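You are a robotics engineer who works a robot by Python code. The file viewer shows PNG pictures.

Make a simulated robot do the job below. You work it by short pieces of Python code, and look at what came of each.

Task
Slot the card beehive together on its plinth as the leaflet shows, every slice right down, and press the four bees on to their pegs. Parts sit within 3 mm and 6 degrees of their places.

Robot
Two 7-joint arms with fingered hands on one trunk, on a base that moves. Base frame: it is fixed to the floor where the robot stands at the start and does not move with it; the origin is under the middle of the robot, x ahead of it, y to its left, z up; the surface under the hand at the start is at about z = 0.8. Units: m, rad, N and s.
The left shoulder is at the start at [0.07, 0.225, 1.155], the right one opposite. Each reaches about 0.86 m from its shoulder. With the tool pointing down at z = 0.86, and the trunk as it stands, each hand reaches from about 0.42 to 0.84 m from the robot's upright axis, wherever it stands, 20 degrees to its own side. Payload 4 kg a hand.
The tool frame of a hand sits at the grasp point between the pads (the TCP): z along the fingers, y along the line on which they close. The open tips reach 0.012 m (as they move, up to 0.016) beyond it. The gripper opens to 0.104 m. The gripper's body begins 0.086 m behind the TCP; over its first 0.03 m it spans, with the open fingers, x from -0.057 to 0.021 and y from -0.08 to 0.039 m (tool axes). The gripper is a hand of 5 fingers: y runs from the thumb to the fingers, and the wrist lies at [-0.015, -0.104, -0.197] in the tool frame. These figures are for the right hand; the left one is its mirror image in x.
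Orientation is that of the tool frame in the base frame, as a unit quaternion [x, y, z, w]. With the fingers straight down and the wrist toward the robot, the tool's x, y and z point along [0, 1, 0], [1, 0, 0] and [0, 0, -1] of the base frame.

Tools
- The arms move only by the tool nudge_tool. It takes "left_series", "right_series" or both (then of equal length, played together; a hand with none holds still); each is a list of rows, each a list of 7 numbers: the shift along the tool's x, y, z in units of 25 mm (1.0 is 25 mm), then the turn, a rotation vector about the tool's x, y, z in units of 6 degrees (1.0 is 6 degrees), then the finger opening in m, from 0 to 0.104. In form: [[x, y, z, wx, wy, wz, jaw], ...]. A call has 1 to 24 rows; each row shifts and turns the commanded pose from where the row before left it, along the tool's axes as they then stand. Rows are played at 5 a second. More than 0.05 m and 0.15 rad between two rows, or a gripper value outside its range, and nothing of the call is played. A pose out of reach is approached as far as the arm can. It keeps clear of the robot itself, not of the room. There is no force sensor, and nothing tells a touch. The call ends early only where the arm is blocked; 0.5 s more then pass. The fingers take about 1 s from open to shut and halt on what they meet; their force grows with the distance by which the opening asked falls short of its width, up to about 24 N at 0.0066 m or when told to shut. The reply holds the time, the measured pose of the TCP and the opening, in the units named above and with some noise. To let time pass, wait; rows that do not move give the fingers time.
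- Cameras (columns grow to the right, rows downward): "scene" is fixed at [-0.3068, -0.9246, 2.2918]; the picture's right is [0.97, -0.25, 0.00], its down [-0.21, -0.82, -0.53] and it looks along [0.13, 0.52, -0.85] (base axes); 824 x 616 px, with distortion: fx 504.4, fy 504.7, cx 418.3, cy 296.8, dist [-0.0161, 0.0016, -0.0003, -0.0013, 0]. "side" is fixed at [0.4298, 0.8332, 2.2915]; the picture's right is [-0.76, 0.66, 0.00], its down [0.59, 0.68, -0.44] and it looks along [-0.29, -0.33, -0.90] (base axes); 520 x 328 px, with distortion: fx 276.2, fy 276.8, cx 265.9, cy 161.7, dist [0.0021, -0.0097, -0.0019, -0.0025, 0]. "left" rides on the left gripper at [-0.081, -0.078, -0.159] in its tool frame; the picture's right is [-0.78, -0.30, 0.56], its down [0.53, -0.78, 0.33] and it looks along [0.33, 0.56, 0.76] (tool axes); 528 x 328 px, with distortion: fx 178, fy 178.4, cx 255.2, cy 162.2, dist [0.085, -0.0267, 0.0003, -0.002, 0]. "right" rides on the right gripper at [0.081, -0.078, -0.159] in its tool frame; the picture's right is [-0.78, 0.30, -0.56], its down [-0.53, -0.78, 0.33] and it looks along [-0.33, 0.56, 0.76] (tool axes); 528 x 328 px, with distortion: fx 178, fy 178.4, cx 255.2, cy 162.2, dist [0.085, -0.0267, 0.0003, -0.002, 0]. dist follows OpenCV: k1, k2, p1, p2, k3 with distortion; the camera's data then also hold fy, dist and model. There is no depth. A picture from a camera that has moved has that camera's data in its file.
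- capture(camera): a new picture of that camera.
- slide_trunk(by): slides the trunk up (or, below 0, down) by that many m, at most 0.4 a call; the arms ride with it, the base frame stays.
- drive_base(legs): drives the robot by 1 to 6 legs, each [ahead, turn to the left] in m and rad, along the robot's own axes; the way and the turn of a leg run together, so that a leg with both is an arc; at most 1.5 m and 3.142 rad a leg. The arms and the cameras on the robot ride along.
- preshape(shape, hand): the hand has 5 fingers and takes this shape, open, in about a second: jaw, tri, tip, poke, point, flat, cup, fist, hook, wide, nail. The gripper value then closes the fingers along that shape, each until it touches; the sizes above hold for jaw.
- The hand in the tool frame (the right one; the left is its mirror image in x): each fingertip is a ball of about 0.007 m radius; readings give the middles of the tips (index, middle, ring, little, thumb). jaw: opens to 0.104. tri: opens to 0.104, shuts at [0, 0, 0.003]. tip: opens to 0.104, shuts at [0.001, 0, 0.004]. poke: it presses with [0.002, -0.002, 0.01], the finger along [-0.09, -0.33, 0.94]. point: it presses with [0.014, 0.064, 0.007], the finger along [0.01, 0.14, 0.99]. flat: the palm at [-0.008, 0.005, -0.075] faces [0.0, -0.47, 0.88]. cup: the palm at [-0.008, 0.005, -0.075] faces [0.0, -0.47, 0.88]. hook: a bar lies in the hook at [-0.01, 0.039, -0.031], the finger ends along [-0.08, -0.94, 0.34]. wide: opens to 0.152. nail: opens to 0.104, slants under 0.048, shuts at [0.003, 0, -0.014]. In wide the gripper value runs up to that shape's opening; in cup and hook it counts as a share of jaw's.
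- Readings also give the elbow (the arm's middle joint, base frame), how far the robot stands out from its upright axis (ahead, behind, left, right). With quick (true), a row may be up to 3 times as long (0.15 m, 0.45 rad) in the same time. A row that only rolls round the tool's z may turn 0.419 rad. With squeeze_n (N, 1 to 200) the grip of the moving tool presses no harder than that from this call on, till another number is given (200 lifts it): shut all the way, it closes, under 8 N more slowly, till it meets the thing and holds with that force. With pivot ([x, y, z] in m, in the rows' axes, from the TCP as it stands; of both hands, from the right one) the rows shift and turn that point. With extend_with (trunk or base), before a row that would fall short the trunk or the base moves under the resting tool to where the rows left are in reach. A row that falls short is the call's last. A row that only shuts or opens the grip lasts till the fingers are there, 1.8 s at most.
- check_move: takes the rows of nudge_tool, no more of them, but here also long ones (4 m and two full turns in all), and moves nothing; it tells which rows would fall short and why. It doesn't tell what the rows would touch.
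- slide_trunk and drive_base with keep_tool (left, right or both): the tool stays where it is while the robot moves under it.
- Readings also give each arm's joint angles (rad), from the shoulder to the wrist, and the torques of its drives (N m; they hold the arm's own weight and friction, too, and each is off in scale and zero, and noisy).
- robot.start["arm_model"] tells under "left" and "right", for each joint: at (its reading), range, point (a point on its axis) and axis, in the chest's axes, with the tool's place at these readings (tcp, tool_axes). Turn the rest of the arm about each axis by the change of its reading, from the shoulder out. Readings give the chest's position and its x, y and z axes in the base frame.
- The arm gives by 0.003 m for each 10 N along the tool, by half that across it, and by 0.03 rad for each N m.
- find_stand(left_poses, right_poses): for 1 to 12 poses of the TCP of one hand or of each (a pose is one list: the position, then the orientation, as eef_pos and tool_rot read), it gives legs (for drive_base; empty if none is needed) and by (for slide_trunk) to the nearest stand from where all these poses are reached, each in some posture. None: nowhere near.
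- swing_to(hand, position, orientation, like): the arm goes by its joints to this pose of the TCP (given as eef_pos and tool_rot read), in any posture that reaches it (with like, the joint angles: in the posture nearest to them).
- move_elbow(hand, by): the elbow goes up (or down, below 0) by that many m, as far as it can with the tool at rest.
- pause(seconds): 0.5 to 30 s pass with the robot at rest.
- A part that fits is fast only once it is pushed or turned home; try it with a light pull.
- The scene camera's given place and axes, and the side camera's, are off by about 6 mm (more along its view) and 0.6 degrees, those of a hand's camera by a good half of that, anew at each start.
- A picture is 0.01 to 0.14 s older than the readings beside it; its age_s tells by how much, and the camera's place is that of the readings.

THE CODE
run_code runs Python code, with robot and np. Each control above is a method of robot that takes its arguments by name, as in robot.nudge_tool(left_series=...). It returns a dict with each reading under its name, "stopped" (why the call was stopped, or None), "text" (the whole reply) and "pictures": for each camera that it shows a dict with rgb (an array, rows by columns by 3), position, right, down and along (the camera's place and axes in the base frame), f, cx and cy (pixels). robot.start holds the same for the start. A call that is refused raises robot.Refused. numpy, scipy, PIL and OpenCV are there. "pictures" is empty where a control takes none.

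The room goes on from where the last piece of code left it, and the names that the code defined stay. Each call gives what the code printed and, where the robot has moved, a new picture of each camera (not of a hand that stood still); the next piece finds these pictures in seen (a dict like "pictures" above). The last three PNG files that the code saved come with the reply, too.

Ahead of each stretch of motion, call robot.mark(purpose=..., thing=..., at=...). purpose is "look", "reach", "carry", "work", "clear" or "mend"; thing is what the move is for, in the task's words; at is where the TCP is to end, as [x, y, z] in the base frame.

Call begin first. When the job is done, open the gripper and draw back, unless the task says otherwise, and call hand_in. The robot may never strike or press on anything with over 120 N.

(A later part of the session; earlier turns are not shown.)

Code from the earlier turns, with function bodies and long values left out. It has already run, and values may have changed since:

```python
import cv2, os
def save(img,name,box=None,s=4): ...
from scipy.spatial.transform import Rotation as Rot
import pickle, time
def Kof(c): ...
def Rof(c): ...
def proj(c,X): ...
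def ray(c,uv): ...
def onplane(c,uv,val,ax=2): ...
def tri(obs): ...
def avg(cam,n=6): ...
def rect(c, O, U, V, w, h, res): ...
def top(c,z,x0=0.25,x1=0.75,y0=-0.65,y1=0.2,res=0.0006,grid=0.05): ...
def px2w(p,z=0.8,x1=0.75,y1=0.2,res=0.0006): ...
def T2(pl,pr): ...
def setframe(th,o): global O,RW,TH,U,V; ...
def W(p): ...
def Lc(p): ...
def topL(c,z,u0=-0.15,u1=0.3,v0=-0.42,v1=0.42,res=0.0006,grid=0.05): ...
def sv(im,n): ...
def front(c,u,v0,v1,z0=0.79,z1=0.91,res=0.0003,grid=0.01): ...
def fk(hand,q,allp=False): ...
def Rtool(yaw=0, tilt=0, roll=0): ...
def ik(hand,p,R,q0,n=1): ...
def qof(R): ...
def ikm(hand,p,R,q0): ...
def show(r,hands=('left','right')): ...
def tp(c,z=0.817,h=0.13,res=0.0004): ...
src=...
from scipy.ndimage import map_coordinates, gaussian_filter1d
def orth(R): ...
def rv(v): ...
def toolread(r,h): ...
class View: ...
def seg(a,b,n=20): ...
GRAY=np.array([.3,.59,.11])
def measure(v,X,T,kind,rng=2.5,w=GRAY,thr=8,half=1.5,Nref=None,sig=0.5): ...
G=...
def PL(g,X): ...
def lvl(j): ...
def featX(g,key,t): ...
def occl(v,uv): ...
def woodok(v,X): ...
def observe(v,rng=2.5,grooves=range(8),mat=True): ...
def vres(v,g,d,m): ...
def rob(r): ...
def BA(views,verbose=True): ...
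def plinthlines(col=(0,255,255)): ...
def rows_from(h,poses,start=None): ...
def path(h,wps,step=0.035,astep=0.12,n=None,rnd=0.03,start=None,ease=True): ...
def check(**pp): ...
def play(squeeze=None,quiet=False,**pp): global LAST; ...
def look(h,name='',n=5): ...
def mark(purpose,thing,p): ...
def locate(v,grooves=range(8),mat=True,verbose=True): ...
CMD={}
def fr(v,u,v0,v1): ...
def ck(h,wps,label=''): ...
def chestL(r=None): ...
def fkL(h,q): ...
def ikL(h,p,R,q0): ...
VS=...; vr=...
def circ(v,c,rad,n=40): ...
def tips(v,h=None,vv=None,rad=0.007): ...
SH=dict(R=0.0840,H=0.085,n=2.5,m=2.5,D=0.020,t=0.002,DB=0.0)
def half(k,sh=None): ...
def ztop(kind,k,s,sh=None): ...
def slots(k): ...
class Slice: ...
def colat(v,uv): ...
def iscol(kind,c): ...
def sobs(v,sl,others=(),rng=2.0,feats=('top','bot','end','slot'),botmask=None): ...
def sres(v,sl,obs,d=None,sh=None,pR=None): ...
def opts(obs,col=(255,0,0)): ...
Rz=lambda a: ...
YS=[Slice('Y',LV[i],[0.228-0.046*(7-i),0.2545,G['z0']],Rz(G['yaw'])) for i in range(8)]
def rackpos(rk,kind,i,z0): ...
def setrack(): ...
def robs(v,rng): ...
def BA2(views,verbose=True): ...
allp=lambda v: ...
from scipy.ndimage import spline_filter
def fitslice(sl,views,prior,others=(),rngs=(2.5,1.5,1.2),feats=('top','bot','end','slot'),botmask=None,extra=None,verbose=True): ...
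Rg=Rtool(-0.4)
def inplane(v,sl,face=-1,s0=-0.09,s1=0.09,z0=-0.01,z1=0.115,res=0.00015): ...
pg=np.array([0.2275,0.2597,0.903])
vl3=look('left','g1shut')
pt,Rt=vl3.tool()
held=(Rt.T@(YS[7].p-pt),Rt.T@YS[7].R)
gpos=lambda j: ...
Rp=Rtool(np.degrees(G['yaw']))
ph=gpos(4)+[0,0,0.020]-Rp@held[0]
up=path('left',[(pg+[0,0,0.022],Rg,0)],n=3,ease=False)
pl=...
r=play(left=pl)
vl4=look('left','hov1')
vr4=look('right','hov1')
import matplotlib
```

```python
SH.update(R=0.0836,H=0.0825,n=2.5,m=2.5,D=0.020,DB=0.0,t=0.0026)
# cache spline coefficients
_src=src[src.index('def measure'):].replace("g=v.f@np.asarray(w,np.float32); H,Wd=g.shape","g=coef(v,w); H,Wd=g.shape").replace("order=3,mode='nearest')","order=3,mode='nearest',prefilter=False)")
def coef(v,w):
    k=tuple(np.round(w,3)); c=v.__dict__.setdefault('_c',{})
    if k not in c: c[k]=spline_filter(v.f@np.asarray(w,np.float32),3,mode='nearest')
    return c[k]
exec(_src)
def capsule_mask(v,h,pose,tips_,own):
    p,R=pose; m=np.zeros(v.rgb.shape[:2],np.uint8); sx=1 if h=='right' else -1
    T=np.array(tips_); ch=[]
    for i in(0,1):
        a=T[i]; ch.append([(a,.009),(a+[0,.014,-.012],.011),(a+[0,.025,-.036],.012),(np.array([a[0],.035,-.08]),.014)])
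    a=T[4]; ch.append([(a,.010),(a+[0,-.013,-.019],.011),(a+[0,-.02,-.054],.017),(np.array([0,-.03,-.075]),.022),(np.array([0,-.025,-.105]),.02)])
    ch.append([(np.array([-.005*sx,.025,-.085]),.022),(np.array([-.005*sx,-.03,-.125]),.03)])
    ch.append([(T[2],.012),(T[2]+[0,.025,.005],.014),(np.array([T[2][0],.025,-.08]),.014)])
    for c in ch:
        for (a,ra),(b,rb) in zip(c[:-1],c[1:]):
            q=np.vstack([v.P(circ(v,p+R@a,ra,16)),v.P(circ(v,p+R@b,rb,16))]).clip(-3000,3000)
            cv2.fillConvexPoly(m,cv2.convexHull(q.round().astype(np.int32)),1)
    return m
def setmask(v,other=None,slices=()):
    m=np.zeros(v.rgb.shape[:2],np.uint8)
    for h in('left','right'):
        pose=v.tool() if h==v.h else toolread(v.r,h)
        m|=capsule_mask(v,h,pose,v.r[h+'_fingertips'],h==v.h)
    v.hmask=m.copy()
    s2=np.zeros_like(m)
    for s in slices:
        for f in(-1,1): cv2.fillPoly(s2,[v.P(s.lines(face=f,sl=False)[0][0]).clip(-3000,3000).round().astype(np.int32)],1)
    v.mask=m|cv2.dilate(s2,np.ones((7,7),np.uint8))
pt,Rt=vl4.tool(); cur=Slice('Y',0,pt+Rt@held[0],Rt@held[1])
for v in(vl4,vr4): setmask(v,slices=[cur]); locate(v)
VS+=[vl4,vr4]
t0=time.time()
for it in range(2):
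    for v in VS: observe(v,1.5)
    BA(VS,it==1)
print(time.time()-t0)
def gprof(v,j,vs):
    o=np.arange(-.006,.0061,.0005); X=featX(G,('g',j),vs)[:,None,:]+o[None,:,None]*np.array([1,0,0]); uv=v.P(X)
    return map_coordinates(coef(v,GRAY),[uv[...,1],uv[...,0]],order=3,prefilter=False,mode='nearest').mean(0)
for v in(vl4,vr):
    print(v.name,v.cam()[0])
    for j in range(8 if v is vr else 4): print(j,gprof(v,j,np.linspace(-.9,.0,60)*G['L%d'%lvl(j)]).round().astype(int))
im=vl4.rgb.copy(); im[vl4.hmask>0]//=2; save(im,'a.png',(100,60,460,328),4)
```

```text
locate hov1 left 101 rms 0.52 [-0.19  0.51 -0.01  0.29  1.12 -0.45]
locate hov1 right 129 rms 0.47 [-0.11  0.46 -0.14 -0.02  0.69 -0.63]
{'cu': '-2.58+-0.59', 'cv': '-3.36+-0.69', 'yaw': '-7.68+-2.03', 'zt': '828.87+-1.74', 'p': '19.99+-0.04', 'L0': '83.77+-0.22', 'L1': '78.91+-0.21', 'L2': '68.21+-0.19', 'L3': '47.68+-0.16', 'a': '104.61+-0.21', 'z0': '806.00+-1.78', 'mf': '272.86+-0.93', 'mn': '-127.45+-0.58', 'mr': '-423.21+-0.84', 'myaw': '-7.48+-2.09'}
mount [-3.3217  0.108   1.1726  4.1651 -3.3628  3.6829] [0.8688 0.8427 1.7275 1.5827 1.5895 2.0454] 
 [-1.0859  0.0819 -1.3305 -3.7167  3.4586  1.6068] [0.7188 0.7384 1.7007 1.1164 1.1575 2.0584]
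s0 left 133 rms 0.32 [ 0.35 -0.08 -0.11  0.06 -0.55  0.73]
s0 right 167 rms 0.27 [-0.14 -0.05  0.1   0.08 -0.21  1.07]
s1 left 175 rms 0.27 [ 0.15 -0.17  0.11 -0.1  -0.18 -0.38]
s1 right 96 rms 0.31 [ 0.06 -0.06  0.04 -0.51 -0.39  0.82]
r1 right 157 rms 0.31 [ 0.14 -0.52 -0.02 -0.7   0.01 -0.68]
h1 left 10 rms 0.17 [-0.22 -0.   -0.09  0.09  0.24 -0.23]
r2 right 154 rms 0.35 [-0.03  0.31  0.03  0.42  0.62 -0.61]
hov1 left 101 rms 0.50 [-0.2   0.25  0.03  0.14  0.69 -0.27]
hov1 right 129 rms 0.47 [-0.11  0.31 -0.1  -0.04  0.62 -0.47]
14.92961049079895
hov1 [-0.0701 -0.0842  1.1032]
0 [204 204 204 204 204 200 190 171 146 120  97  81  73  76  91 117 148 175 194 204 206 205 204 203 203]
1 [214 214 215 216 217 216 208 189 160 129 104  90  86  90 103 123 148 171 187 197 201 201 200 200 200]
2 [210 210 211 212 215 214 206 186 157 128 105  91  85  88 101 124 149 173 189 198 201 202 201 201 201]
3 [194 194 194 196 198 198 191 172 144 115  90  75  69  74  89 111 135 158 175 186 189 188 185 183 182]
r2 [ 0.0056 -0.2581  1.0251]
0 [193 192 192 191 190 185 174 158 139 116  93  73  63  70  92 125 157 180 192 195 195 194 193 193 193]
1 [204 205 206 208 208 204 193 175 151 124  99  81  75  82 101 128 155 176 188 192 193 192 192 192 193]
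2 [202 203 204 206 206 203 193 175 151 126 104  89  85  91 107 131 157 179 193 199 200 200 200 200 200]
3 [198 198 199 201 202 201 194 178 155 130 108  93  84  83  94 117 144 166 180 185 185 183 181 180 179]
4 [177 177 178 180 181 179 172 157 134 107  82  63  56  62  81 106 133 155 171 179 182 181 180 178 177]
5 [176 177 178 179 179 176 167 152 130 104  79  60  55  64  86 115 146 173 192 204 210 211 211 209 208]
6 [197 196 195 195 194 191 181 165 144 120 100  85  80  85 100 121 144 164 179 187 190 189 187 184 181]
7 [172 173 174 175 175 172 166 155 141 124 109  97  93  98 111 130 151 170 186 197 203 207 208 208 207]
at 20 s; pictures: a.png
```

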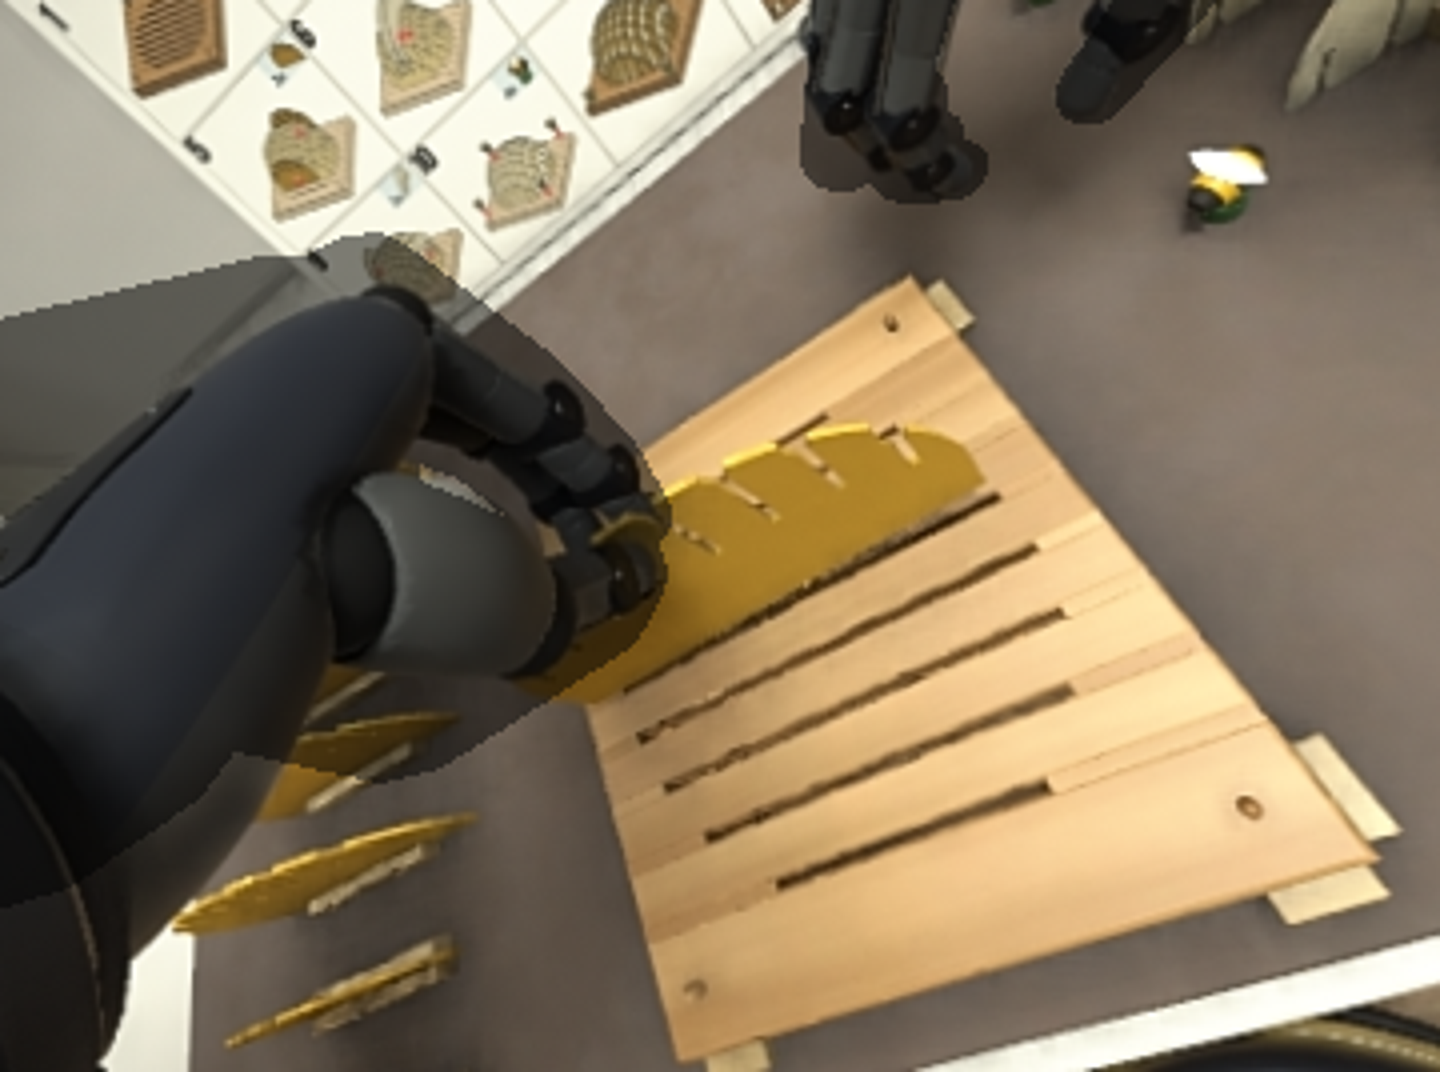

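```python
src6=r'''
import scipy.sparse as sp
from scipy.sparse.linalg import splu
SH.update(w=0.0016,wf=0.004,fd=0.008,wfB=0.0016,fdB=0.004,sb=0.0,dL=0.0,gw=0.0038)
def outline(kind,k,sh):
    L=half(k,sh); base=sh['D'] if kind=='Y' else sh['DB']; zt=lambda s: float(ztop(kind,k,s,sh)); Q=slots(k); w=sh['w']
    def arc(a,b):
        A,B=np.arcsin(np.clip([a/L,b/L],-1,1)); n=max(2,int((B-A)/0.07)+2); return [(s,zt(s)) for s in L*np.sin(np.linspace(A,B,n))]
    P=[]
    if kind=='Y':
        P=[(-L,0)]; a=-L; wf=sh['wf']
        for q in Q:
            zf=zt(min(abs(q)+wf,L-1e-4)); zb=(zf+base)/2+sh['sb']; zl=max(zf-sh['fd'],zb+.001)
            P+=arc(a,q-wf)+[(q-wf,zf-1e-5),(q-w,zl),(q-w,zb),(q+w,zb),(q+w,zl),(q+wf,zf-1e-5)]; a=q+wf
        P+=arc(a,L)+[(L,0)]+[(s,0) for s in np.linspace(L,-L,14)[1:-1]]
    else:
        P=([(-L,0)] if base>1e-5 else [])+arc(-L,L)+([(L,0)] if base>1e-5 else [])
        for q in Q[::-1]:
            zb=(zt(min(abs(q)+sh['wf'],L-1e-4)))/2+sh['sb']; wf=sh['wfB']; fd=sh['fdB']
            P+=[(q+wf,0),(q+w,fd),(q+w,zb),(q-w,zb),(q-w,fd),(q-wf,0)]
    return np.array(P)
def slicepolys(kind,k,p,R,pc,sh,lab):
    o=outline(kind,k,sh); t=sh['t']/2; a=(pc-p)@R; out=[]
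    F={sg:p+np.c_[np.full(len(o),sg*t),o]@R.T for sg in(-1,1)}
    if abs(a[0])>t: sg=1 if a[0]>0 else -1; out.append((F[sg],R[:,0],lab))
    e=np.roll(o,-1,0)-o; ln=np.linalg.norm(e,axis=1); N=np.c_[-e[:,1],e[:,0]]/(ln[:,None]+1e-12)
    vis=(np.sum((a[1:]-o)*N,1)>0)&(ln>1e-4)
    for i in np.nonzero(vis)[0]:
        j=(i+1)%len(o); out.append((np.array([F[-1][i],F[-1][j],F[1][j],F[1][i]]),R@np.r_[0,N[i]],lab+(1 if N[i,1]>0.55 else 2)))
    return out
def rectpoly(c0,c1,n=10):
    (u0,v0),(u1,v1)=c0,c1; t=np.linspace(0,1,n,endpoint=False); o=np.ones(n)
    return np.vstack([np.c_[u0+(u1-u0)*t,v0*o],np.c_[u1*o,v0+(v1-v0)*t],np.c_[u1+(u0-u1)*t,v1*o],np.c_[u0*o,v1+(v0-v1)*t]])
def plinthpolys(pc):
    a=G['a']; Z=np.array([0,0,1.]); f=lambda q,z:PL(G,np.c_[q,np.full(len(q),z)])
    out=[(f(rectpoly((-a,-a),(a,a)),0),Z,1)]
    for j in range(8):
        u=(j-3.5)*G['p']; L=G['L%d'%lvl(j)]; out.append((f(rectpoly((u-SH['gw']/2,-L),(u+SH['gw']/2,L)),2e-5),Z,2))
    for ax in(0,1):
        for s in(-1,1):
            q=rectpoly((-a,G['z0']-G['zt']),(a,0)); X=np.zeros((len(q),3)); X[:,ax]=s*a; X[:,1-ax]=q[:,0]; X[:,2]=q[:,1]; n=np.zeros(3); n[ax]=s
            out.append((PL(G,X),Rz(G['yaw'])@n,3))
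    return out
class Ren:
    def __init__(s,v,box,SS=5):
        s.v=v;s.box=box;s.SS=SS; s.w=box[2]-box[0]; s.h=box[3]-box[1]
        x,y=np.meshgrid(np.arange(-1,s.w+1)+box[0],np.arange(-1,s.h+1)+box[1])
        s.pR=v.cam(); s.pc,d=v.ray(np.c_[x.ravel(),y.ravel()]); d=d.reshape(s.h+2,s.w+2,3).astype(np.float32)
        s.d=np.ascontiguousarray(cv2.resize(d,None,fx=SS,fy=SS,interpolation=cv2.INTER_LINEAR)[SS:-SS,SS:-SS])
        s.L0=np.zeros((s.h*SS,s.w*SS),np.uint8); s.Z0=np.full(s.L0.shape,9,np.float32)
    def put(s,polys,L,Z):
        if not polys: return
        uv=s.v.P(np.vstack([p[0] for p in polys]),pR=s.pR); uv=((uv-s.box[:2]+0.5)*s.SS-0.5).clip(-2e4,2e4); i0=0
        for X,n,lab in polys:
            q=uv[i0:i0+len(X)]; i0+=len(X); lo=np.maximum(np.floor(q.min(0)).astype(int)-1,0); hi=np.minimum(np.ceil(q.max(0)).astype(int)+2,L.shape[::-1])
            if (hi<=lo).any(): continue
            m=np.zeros((hi[1]-lo[1],hi[0]-lo[0]),np.uint8); cv2.fillPoly(m,[np.round((q-lo)*16).astype(np.int32)],1,8,4)
            sl=(slice(lo[1],hi[1]),slice(lo[0],hi[0])); D=np.linalg.norm(X-s.pc,axis=1)
            with np.errstate(all='ignore'): z=np.clip(np.float32((X[0]-s.pc)@n)/(s.d[sl]@n.astype(np.float32)),D.min()*0.9 if len(X)>4 else D.min(),D.max())
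            m=(m>0)&(z<Z[sl]); Z[sl][m]=z[m]; L[sl][m]=lab
    def static(s,polys): s.put(polys,s.L0,s.Z0)
    def labels(s,polys):
        L=s.L0.copy(); Z=s.Z0.copy(); s.put(polys,L,Z); return L
    def cover(s,L,labs):
        return np.stack([cv2.resize((L==l).astype(np.float32),(s.w,s.h),interpolation=cv2.INTER_AREA) for l in labs])
PSF={'left':(0.62,1.15),'right':(0.62,1.15)}
def blur(A,sg): return np.stack([cv2.GaussianBlur(a,(0,0),sg,borderType=cv2.BORDER_REPLICATE) for a in A])
def ycc(f): 
    Y=f@np.array([.299,.587,.114],np.float32); return Y,(f[...,2]-Y)*0.564,(f[...,0]-Y)*0.713
class Fit:
    def __init__(s,v,polyf,statics,plinth=True,band=3,cell=14,extra_mask=None,SS=5):
        s.v=v; s.polyf=polyf; pc=v.cam()[0]; s.pc=pc
        uv=v.P(np.vstack([p[0] for p in polyf(pc)])); H,Wd=v.rgb.shape[:2]
        s.box=box=(max(0,int(uv[:,0].min())-9),max(0,int(uv[:,1].min())-9),min(Wd,int(uv[:,0].max())+10),min(H,int(uv[:,1].max())+10))
        s.R=R=Ren(v,box,SS); s.band=band; s.cell=cell
        if plinth: R.static(plinthpolys(pc))
        for i,o in enumerate(statics): R.static(o(pc,10+3*i) if callable(o) else slicepolys(o.kind,o.k,o.p,o.R,pc,SH,10+3*i))
        cr=(slice(box[1],box[3]),slice(box[0],box[2])); s.img=v.f[cr]; s.Y=ycc(s.img)
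        s.ok=np.ones(s.img.shape[:2],bool)
        if getattr(v,'hmask',None) is not None: s.ok&=v.hmask[cr]==0
        if extra_mask is not None: s.ok&=extra_mask[cr]==0
        s.ok[:2]=0;s.ok[-2:]=0;s.ok[:,:2]=0;s.ok[:,-2:]=0
    def system(s,pf,steps):
        R=s.R; L=R.labels(pf(s.pc,None)); labs=np.unique(L); C=R.cover(L,labs)
        mov=C[labs>=200].sum(0)>0.02; k=2*s.band+1
        act=(cv2.dilate(mov.astype(np.uint8),cv2.getStructuringElement(cv2.MORPH_ELLIPSE,(k,k)))>0)&s.ok; yy,xx=np.nonzero(act); n=len(yy); npar=len(steps)
        if n<20: return np.zeros((npar,npar)),np.zeros(npar),0,0
        dC=[]
        for i,h in enumerate(steps):
            e=np.zeros(npar); e[i]=h; dC.append((R.cover(R.labels(pf(s.pc,e)),labs)-R.cover(R.labels(pf(s.pc,-e)),labs))/(2*h))
        gx,gy=int(R.w/s.cell)+2,int(R.h/s.cell)+2; fx,fy=xx/s.cell,yy/s.cell; ix,iy=fx.astype(int),fy.astype(int); fx-=ix;fy-=iy
        B=sp.csr_matrix((np.r_[(1-fx)*(1-fy),fx*(1-fy),(1-fx)*fy,fx*fy],(np.tile(np.arange(n),4),np.r_[iy*gx+ix,iy*gx+ix+1,(iy+1)*gx+ix,(iy+1)*gx+ix+1])),shape=(n,gx*gy))
        D1=lambda m:sp.diags([-np.ones(m-1),np.ones(m-1)],[0,1],shape=(m-1,m)); Dx=sp.kron(sp.eye(gy),D1(gx));Dy=sp.kron(D1(gy),sp.eye(gx))
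        Reg=sp.kron(sp.eye(len(labs)),(Dx.T@Dx+Dy.T@Dy)*1.0+1e-5*sp.eye(gx*gy))
        Hs=np.zeros((npar,npar)); bs=np.zeros(npar); s.model=np.zeros((3,)+act.shape); s.act=act; cost=0
        for chs,sg,sd in(((0,),PSF[s.v.h][0],8.0),((1,2),PSF[s.v.h][1],5.0)):
            Cb=blur(C,sg)[:,yy,xx]; Cb[Cb<0.004]=0; dCb=[blur(d,sg)[:,yy,xx] for d in dC]
            A=sp.hstack([sp.diags(c)@B for c in Cb]).tocsr(); A.eliminate_zeros()
            for ch in chs:
                y=s.Y[ch][yy,xx].astype(float); w=np.ones(n)
                for it in range(2):
                    Aw=sp.diags(w)@A; lu=splu((A.T@Aw+Reg).tocsc()); c=lu.solve(Aw.T@y); r=y-A@c; w0=w; w=1/(1+(r/(1.5*sd))**2)
                col=(B@c.reshape(len(labs),-1).T).T; J=np.stack([(d*col).sum(0) for d in dCb],1)
                AJ=Aw.T@J; f=1/(sd*sd*3.0)
                Hs+=f*(J.T@(J*w0[:,None])-AJ.T@lu.solve(AJ)); bs+=f*(J.T@(w0*r)); s.model[ch][yy,xx]=A@c
                if ch==0: cost=np.sqrt(np.mean(r**2))
        return Hs,bs,cost,n
    def show(s,sc=6):
        Y,cb,cr=s.model; M=np.stack([Y+1.403*cr,Y-.344*cb-.714*cr,Y+1.773*cb],-1); M[~s.act]=s.img[~s.act]*0.4
        D=np.repeat((128+3*(s.Y[0]-Y))[...,None],3,-1); D[~s.act]=90
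        ims=[cv2.resize(a.clip(0,255).astype(np.uint8),None,fx=sc,fy=sc,interpolation=cv2.INTER_CUBIC) for a in(s.img,M,D)]
        return np.hstack(ims) if ims[0].shape[1]<ims[0].shape[0]*0.9 else np.vstack(ims)
PIV=lambda sl: np.array([0,0,float(ztop(sl.kind,sl.k,0))*0.5])
def moved(sl,e):
    c=PIV(sl); R=sl.R@rv(e[3:6]); return sl.p+sl.R@(c+e[:3])-R@c,R
def rfit(sl,views,statics=(),prior=(.003,.003,.002,.02,.05,.05),shape={},its=4,pinch=None,verbose=True,plinth=True,band=3,masks=None):
    keys=list(shape); p0,R0=sl.p.copy(),sl.R.copy(); sh0=np.array([SH[k] for k in keys]); c=PIV(sl)
    def pf(pc,e=None):
        if e is None: return slicepolys(sl.kind,sl.k,sl.p,sl.R,pc,SH,200)
        sh=dict(SH)
        for k,x in zip(keys,e[6:]): sh[k]+=x
        return slicepolys(sl.kind,sl.k,*moved(sl,e),pc,sh,200)
    F=[Fit(v,pf,statics,plinth,band,extra_mask=None if masks is None else masks[i]) for i,v in enumerate(views)]
    steps=[.0005,.0005,.0007,.008,.012,.008]+[0.05 if k in('n','m') else 0.0004 for k in keys]
    def pr(e):
        p,R=moved(sl,e); r=np.r_[np.r_[R0.T@(p+R@c-p0-R0@c),Rot.from_matrix(R0.T@R).as_rotvec()]/prior,[(SH[k]+x-a)/shape[k] for k,x,a in zip(keys,e[6:],sh0)]]
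        if pinch is not None: r=np.r_[r,(pinch-p)@R[:,0]/0.0005]
        return r
    for it in range(its):
        n=len(steps); r0=pr(np.zeros(n)); J=np.stack([(pr(np.eye(n)[i]*1e-6)-r0)/1e-6 for i in range(n)],1); H=J.T@J; b=-J.T@r0; info=[]
        for f in F:
            h,g,cost,m=f.system(pf,steps); H=H+h; b=b+g; info.append((round(float(cost),1),m))
        e=np.linalg.solve(H,b); sl.p,sl.R=moved(sl,e)
        for k,x in zip(keys,e[6:]): SH[k]+=x
        if np.abs(e[:6]*[1,1,1,.07,.05,.07]).max()<5e-5 and not keys: break
    sd=np.sqrt(np.diag(np.linalg.inv(H)))
    if verbose: print(sl.info(),info,'its',it+1,'last',np.round(e[:6]*1e3,2),'sd',np.round(sd[:6]*1e3,2),{k:'%.2f+-%.2f'%(SH[k]*1e3,x*1e3) for k,x in zip(keys,sd[6:])})
    sl.F=F; return F
def vsgroove(sl,j):
    L=half(sl.k); g=gpos(j); Rp=Rz(G['yaw']); E=(sl.X(('bot',0),[-L,0,L])-g)@Rp
    print('bottom vs groove: du(-end,mid,+end)',np.round(E[:,0]*1e3,2),'dv %.2f'%(E[1,1]*1e3),'h',np.round(E[:,2]*1e3,1),'top du %.2f'%(((sl.X(('top',0),[0])[0]-g)@Rp)[0]*1e3))
'''
exec(src6)
pt,Rt=vl4.tool(); cur=Slice('Y',0,pt+Rt@held[0],Rt@held[1]); vsgroove(cur,4)
t0=time.time()
F=rfit(cur,[vl4,vr4],its=6); vsgroove(cur,4); print(time.time()-t0)
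sv(F[0].show(5),'a.png'); sv(F[1].show(5),'b.png')
```

```text
bottom vs groove: du(-end,mid,+end) [ 0.82 -0.21 -1.24] dv -0.49 h [20.3 20.5 20.6] top du 2.38
p [  5.9  -2.7 849.8] yaw 1.24 lean 2.37 roll 0.91 [(8.9, 3560), (11.5, 1329)] its 6 last [ 0.02  0.02 -0.07  0.17  0.84 -0.63] sd [0.06 0.06 0.12 1.61 1.11 0.98] {}
bottom vs groove: du(-end,mid,+end) [ 0.86 -1.52 -3.9 ] dv 0.68 h [19.6 20.9 22.2] top du 2.76
4.4233198165893555
at 20 s; pictures: a.png, b.png
```

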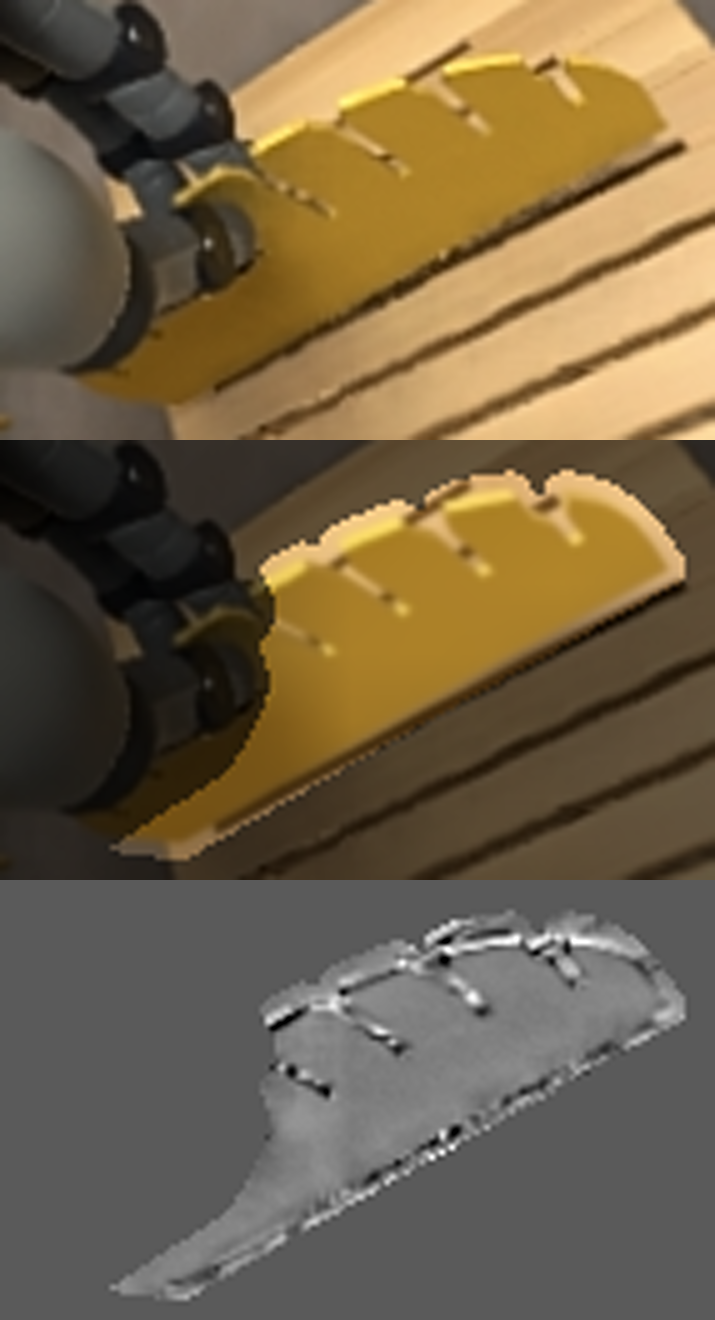

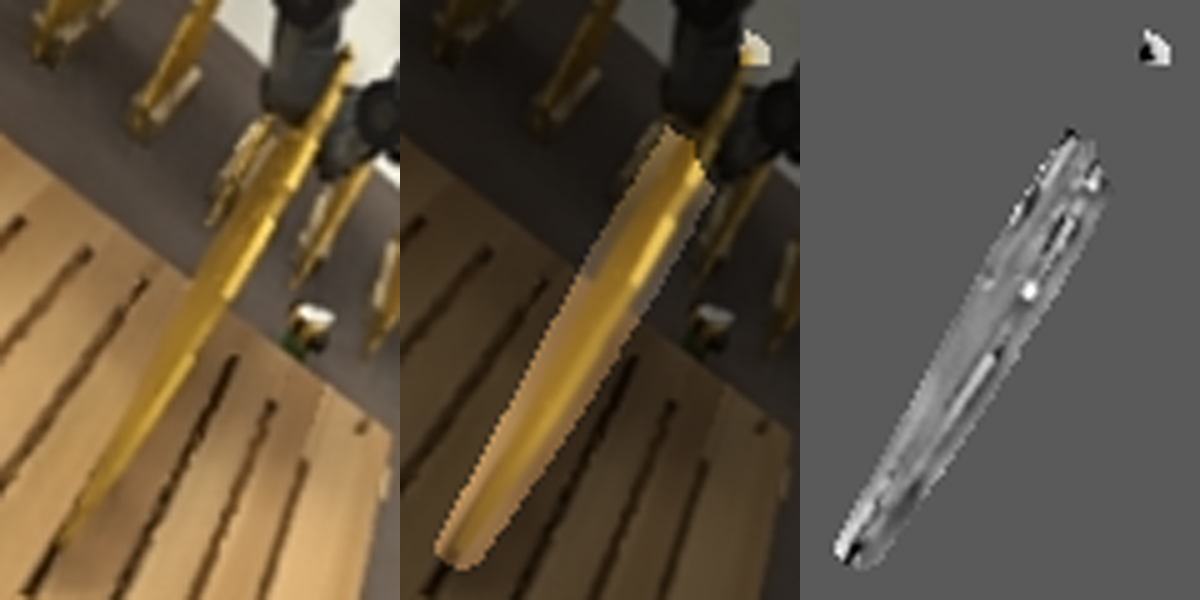

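```python
src6=src6.replace("lab+(1 if N[i,1]>0.55 else 2)","lab+(1 if (N[i,1]>0.55 and not (abs(e[i,1])<1e-7 and abs(ln[i]-2*sh['w'])<1e-6)) else 2)")
_SH=dict(SH); exec(src6); SH.update(_SH)
def pfix(sl): return lambda pc,e=None: slicepolys(sl.kind,sl.k,*(moved(sl,e) if e is not None else (sl.p,sl.R)),pc,SH,200)
for sg in (0.35,0.45,0.55,0.65):
    PSF['left']=PSF['right']=(sg,1.1)
    print(sg,[Fit(v,pfix(cur),[]).system(pfix(cur),[.0005,.0005,.0007,.008,.012,.008])[2] for v in(vl4,vr4)])
PSF['left']=PSF['right']=(0.48,1.0)
F=rfit(cur,[vl4,vr4],its=7,shape=dict(R=.0006,H=.002,D=.002,n=.2,m=.2,t=.0008,w=.0005,wf=.001,fd=.003,sb=.002,gw=.0005)); vsgroove(cur,4)
sv(F[0].show(7),'a.png'); sv(F[1].show(6),'b.png')
pt,Rt=vl4.tool(); print(Rt.T@(cur.p-pt), pt)
```

```text
0.35 [np.float64(9.011493794707565), np.float64(11.057775102684117)]
0.45 [np.float64(8.812349746785294), np.float64(11.034454611085858)]
0.55 [np.float64(8.738435338701638), np.float64(11.25318999697799)]
0.65 [np.float64(8.82581942664766), np.float64(11.604534835849764)]
p [  5.7  -3.1 850.9] yaw 1.51 lean 2.37 roll 0.75 [(7.4, 3509), (9.9, 1310)] its 7 last [-0.01 -0.01  0.1   0.77 -0.9   0.1 ] sd [0.05 0.06 0.15 1.33 1.09 0.85] {'R': '83.28+-0.10', 'H': '83.91+-0.13', 'D': '19.17+-0.13', 'n': '2406.19+-15.96', 'm': '2232.47+-14.23', 't': '2.20+-0.05', 'w': '1.51+-0.06', 'wf': '3.69+-0.06', 'fd': '6.03+-0.39', 'sb': '-0.42+-0.37', 'gw': '3.80+-0.50'}
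bottom vs groove: du(-end,mid,+end) [ 1.09 -1.68 -4.44] dv 0.30 h [20.9 22.  23.1] top du 2.61
[-0.0036 -0.0028  0.095 ] [0.0086 0.0002 0.9459]
at 20 s; pictures: a.png, b.png
```

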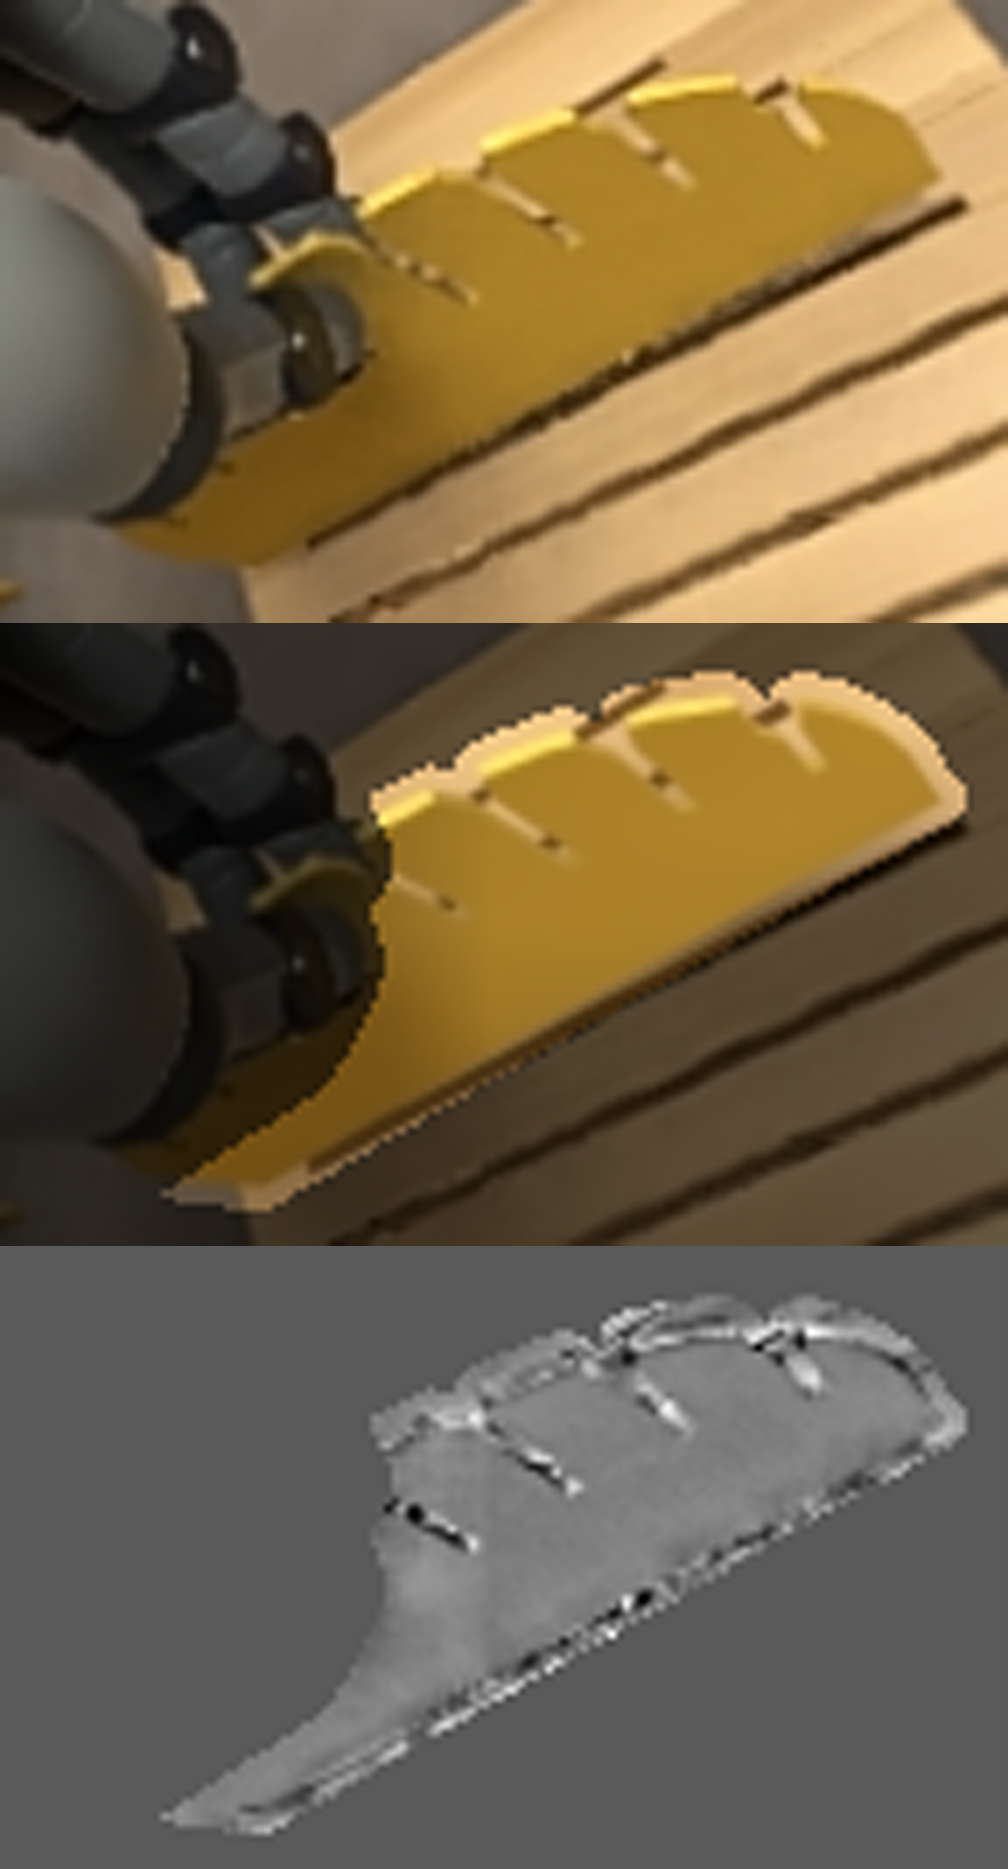

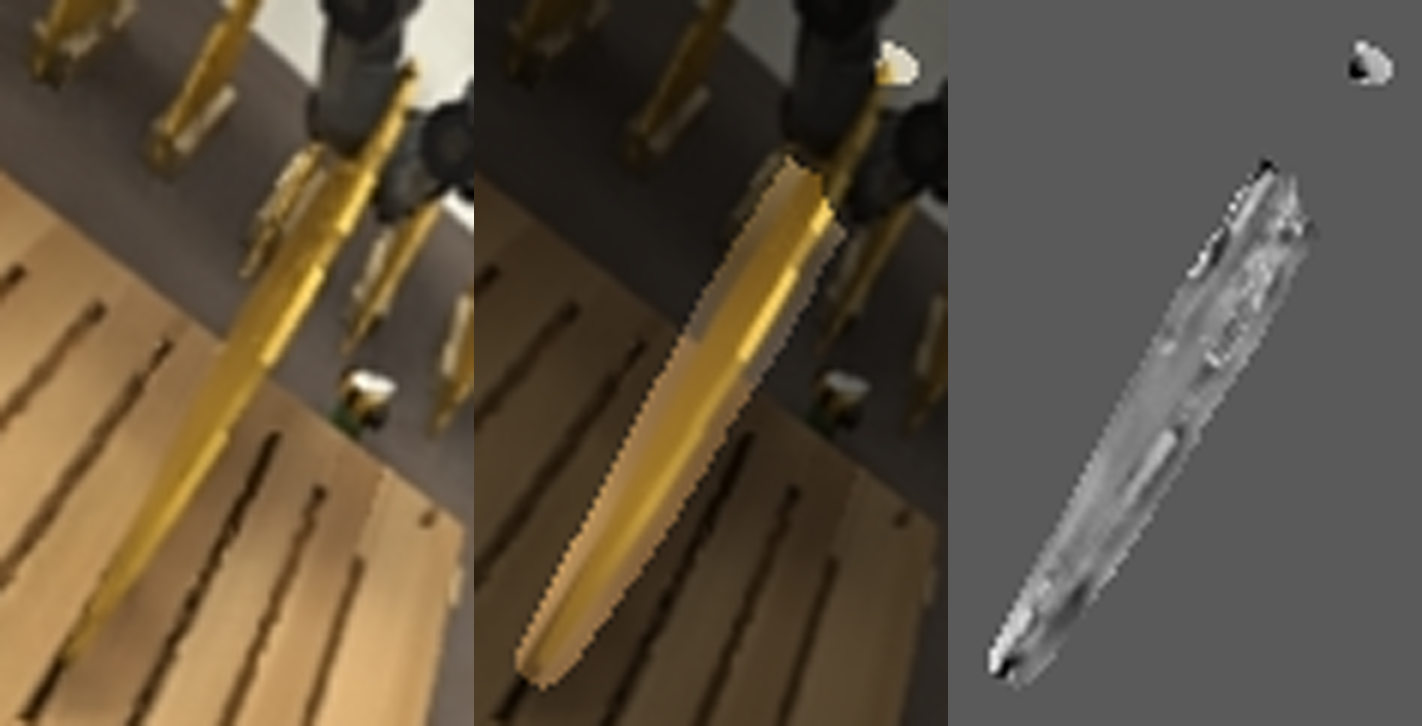

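```python
src7=r'''
def target_cmd(h,sl,p_t,R_t):
    p,R,j=CMD[h]; D=R_t@sl.R.T
    return (p_t+D@(p-sl.p),orth(D@R),j)
def inhand(v,sl):
    p,R=v.tool(); return (R.T@(sl.p-p),R.T@sl.R)
def fromhand(v,sl,ih):
    p,R=v.tool(); sl.p=p+R@ih[0]; sl.R=R@ih[1]
def ihinfo(ih):
    e=Rot.from_matrix(Rtool(0)@ih[1]).as_euler('ZYX',degrees=True); return 'inhand p %s yaw %.2f lean %.2f roll %.2f'%(np.round(ih[0]*1e3,1),*e)
'''
exec(src7)
ih=inhand(vl4,cur); print(ihinfo(ih))
Rg0=Rz(G['yaw'])
T=target_cmd('left',cur,gpos(4)+[0,0,0.007],Rg0)
mark('carry','largest yellow slice',T[0])
r=play(left=path('left',[T],n=3))
vl5=look('left','low1'); vr5=look('right','low1'); vr5.d=vr4.d.copy(); vr5.pt,vr5.Rt=vr4.pt,vr4.Rt
fromhand(vl5,cur,ih)
for v in(vl5,vr5): setmask(v,slices=[cur]); locate(v)
fromhand(vl5,cur,ih); vsgroove(cur,4)
F=rfit(cur,[vl5,vr5],its=6); vsgroove(cur,4); print(ihinfo(inhand(vl5,cur)))
sv(F[0].show(7),'a.png'); sv(F[1].show(6),'b.png')
```

```text
inhand p [-3.6 -2.8 95. ] yaw 1.88 lean 2.36 roll 0.59
t 21.3 stopped None
left [0.0066 0.0012 0.9299] yaw -2.23 tilt -2.47 roll -0.59 gap 0.0 q [ 1.56  0.26 -1.66  1.78 -2.29  1.44 -1.58] tq [16.17, 0.97, 6.9, 1.53, -1.01, -0.39, -0.01]
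   err mm [-0.1 -0.6 -0.5] deg [ 0.07 -0.08  0.15]
locate low1 left 93 rms 0.48 [-0.34  0.42  0.59  0.33  0.99 -0.73]
locate low1 right 123 rms 0.53 [-0.07  0.27 -0.1  -0.08  0.65 -0.99]
bottom vs groove: du(-end,mid,+end) [0.2  0.18 0.16] dv -0.22 h [6.9 6.8 6.7] top du 0.04
p [  7.9  -3.8 835.5] yaw -0.87 lean -0.04 roll -0.20 [(7.9, 3482), (14.7, 906)] its 6 last [ 0.07  0.02 -0.01  0.14 -0.29 -1.62] sd [0.06 0.04 0.09 1.27 0.65 0.91] {}
bottom vs groove: du(-end,mid,+end) [-0.17  0.45  1.07] dv -0.40 h [6.9 6.7 6.4] top du 0.38
inhand p [-3.8 -2.6 95.2] yaw 1.44 lean 2.41 roll 0.44
at 21 s; pictures: scene, left, side, a.png, b.png
```

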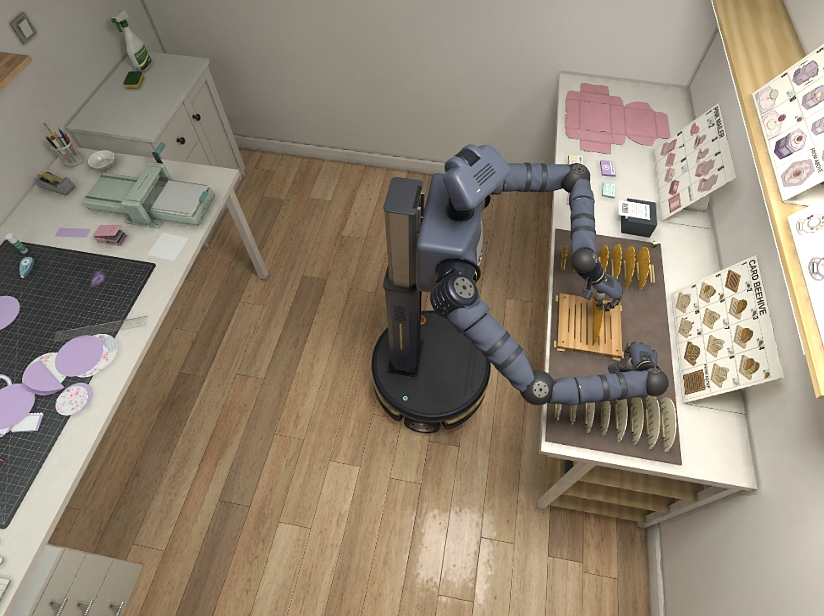

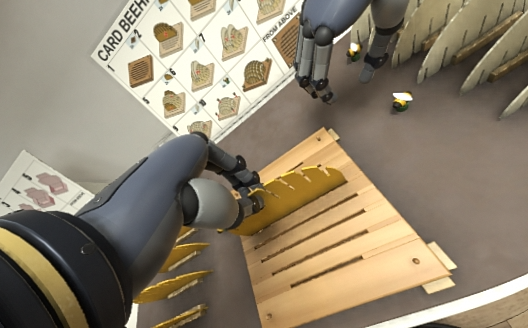

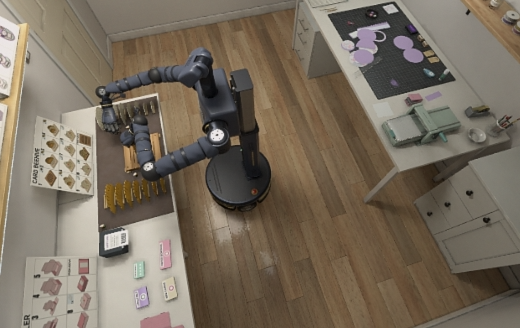

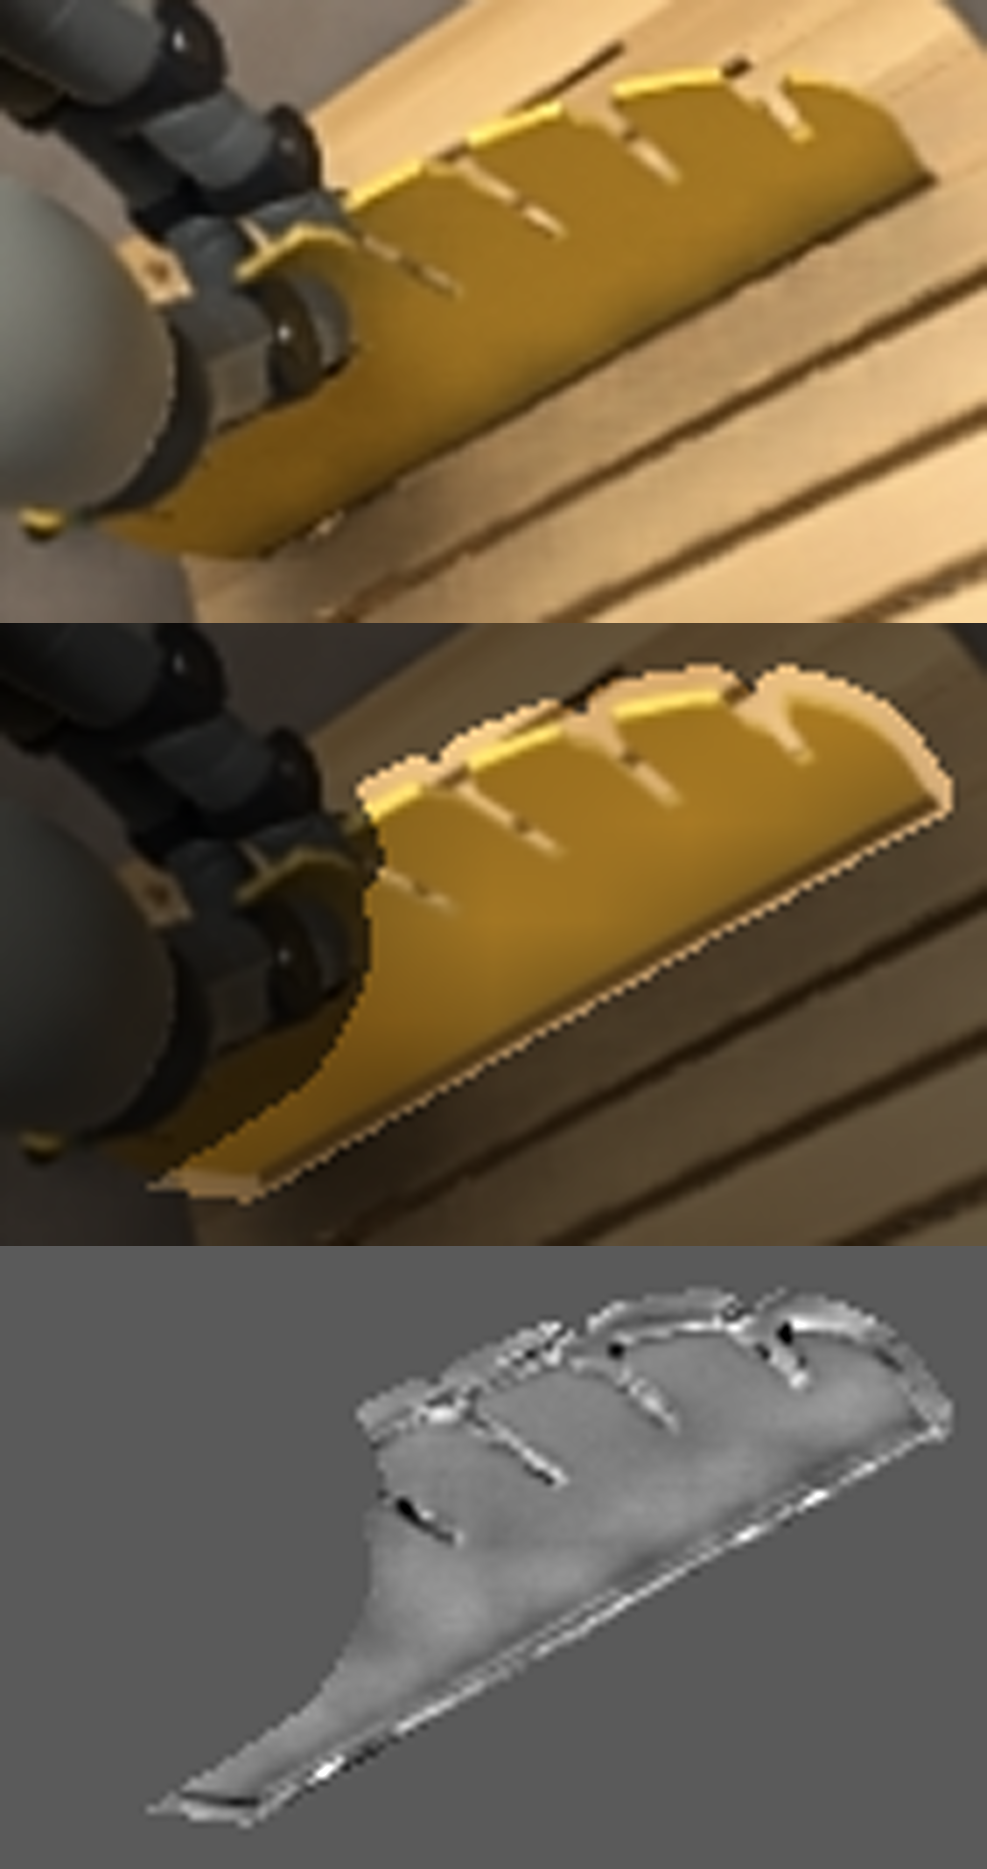

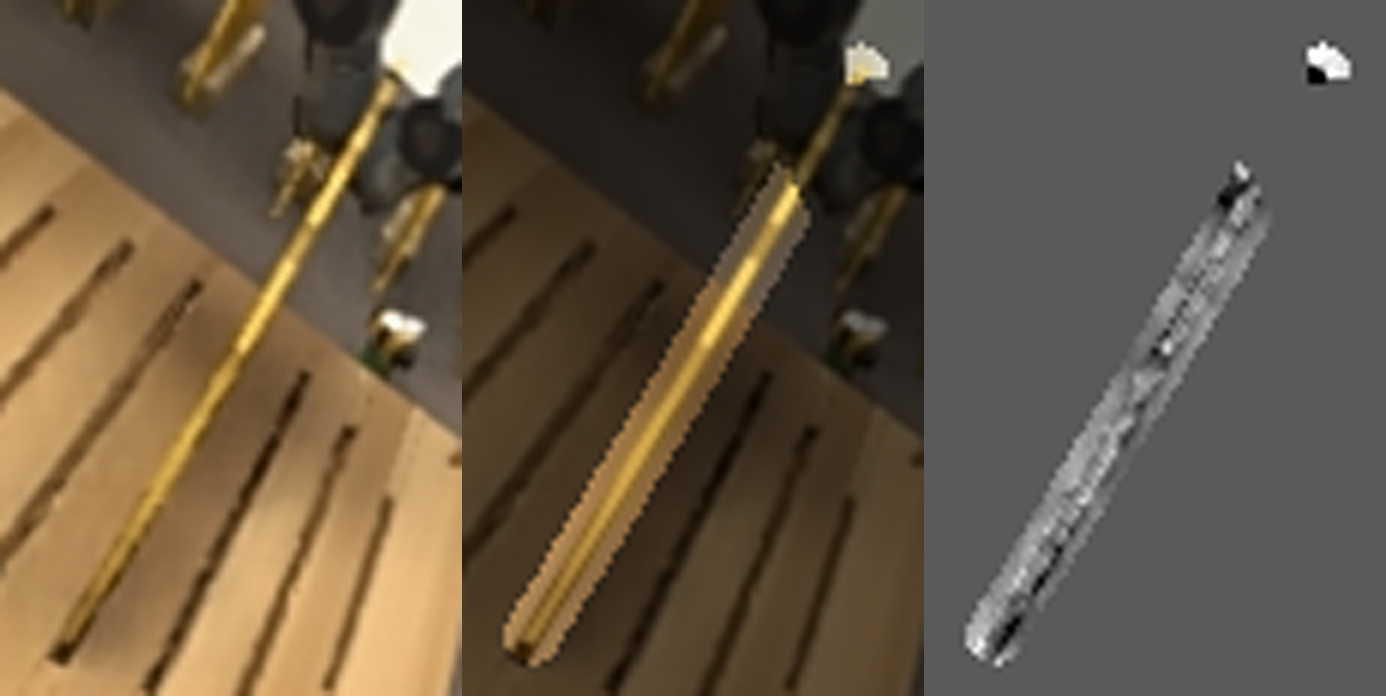

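```python
a=Slice('Y',0,cur.p); fromhand(vl5,a,ih)
cur.p=(cur.p+a.p)/2; cur.R=orth(cur.R+a.R); vsgroove(cur,4); ih=inhand(vl5,cur)
T1=target_cmd('left',cur,gpos(4)+[0,0,0.003],Rg0); T2=target_cmd('left',cur,gpos(4)+[0,0,-0.008],Rg0)
mark('work','largest yellow slice',T2[0])
r=play(left=[T1]+path('left',[T2],n=3,start=T1,ease=False)); print(r['left_fingertips'])
def both(name,sl,ih,statics=()):
    a=look('left',name); b=look('right',name); b.d=vr4.d.copy(); b.pt,b.Rt=vr4.pt,vr4.Rt
    if ih is not None: fromhand(a,sl,ih)
    for v in(a,b): setmask(v,slices=[sl]+list(statics)); locate(v)
    if ih is not None: fromhand(a,sl,ih)
    return a,b
vl6,vr6=both('in1',cur,ih); vsgroove(cur,4)
F=rfit(cur,[vl6,vr6],its=6); vsgroove(cur,4); print(ihinfo(inhand(vl6,cur)))
sv(F[0].show(7),'a.png'); sv(F[1].show(6),'b.png')
```

```text
bottom vs groove: du(-end,mid,+end) [0.01 0.31 0.61] dv -0.31 h [6.9 6.7 6.5] top du 0.21
t 22.6 stopped None
left [0.0068 0.0001 0.9148] yaw -2.07 tilt -2.47 roll -0.59 gap 0.0 q [ 1.54  0.26 -1.68  1.78 -2.32  1.43 -1.56] tq [15.67, -0.23, 7.04, 1.71, -0.93, -0.34, -0.1]
   err mm [ 0.3 -1.8 -0.9] deg [-0.06 -0.13  0.1 ]
[[-0.0083, 0.0062, 0.0044], [0.0087, 0.005, 0.0032], [0.025, -0.004, -0.0652], [0.0371, -0.0064, -0.0705], [-0.0007, -0.0063, 0.0027]]
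locate in1 left 91 rms 0.62 [ 0.42  0.1   0.38  0.27  0.51 -1.61]
locate in1 right 123 rms 0.51 [-0.04  0.3  -0.14 -0.13  0.66 -0.88]
bottom vs groove: du(-end,mid,+end) [0.36 0.52 0.69] dv -0.70 h [-7.8 -8.  -8.2] top du 0.45
p [  8.8  -3.7 820.7] yaw -1.04 lean -0.50 roll 0.20 [(7.4, 3126), (13.6, 874)] its 6 last [ 0.04 -0.03 -0.05  0.05 -0.72 -0.29] sd [0.07 0.05 0.08 1.39 0.91 1.03] {}
bottom vs groove: du(-end,mid,+end) [0.57 1.43 2.29] dv -0.29 h [-8.5 -8.2 -7.9] top du 0.53
inhand p [-3.2 -1.8 95.3] yaw 1.17 lean 1.93 roll 0.82
at 23 s; pictures: scene, left, side, a.png, b.png
```

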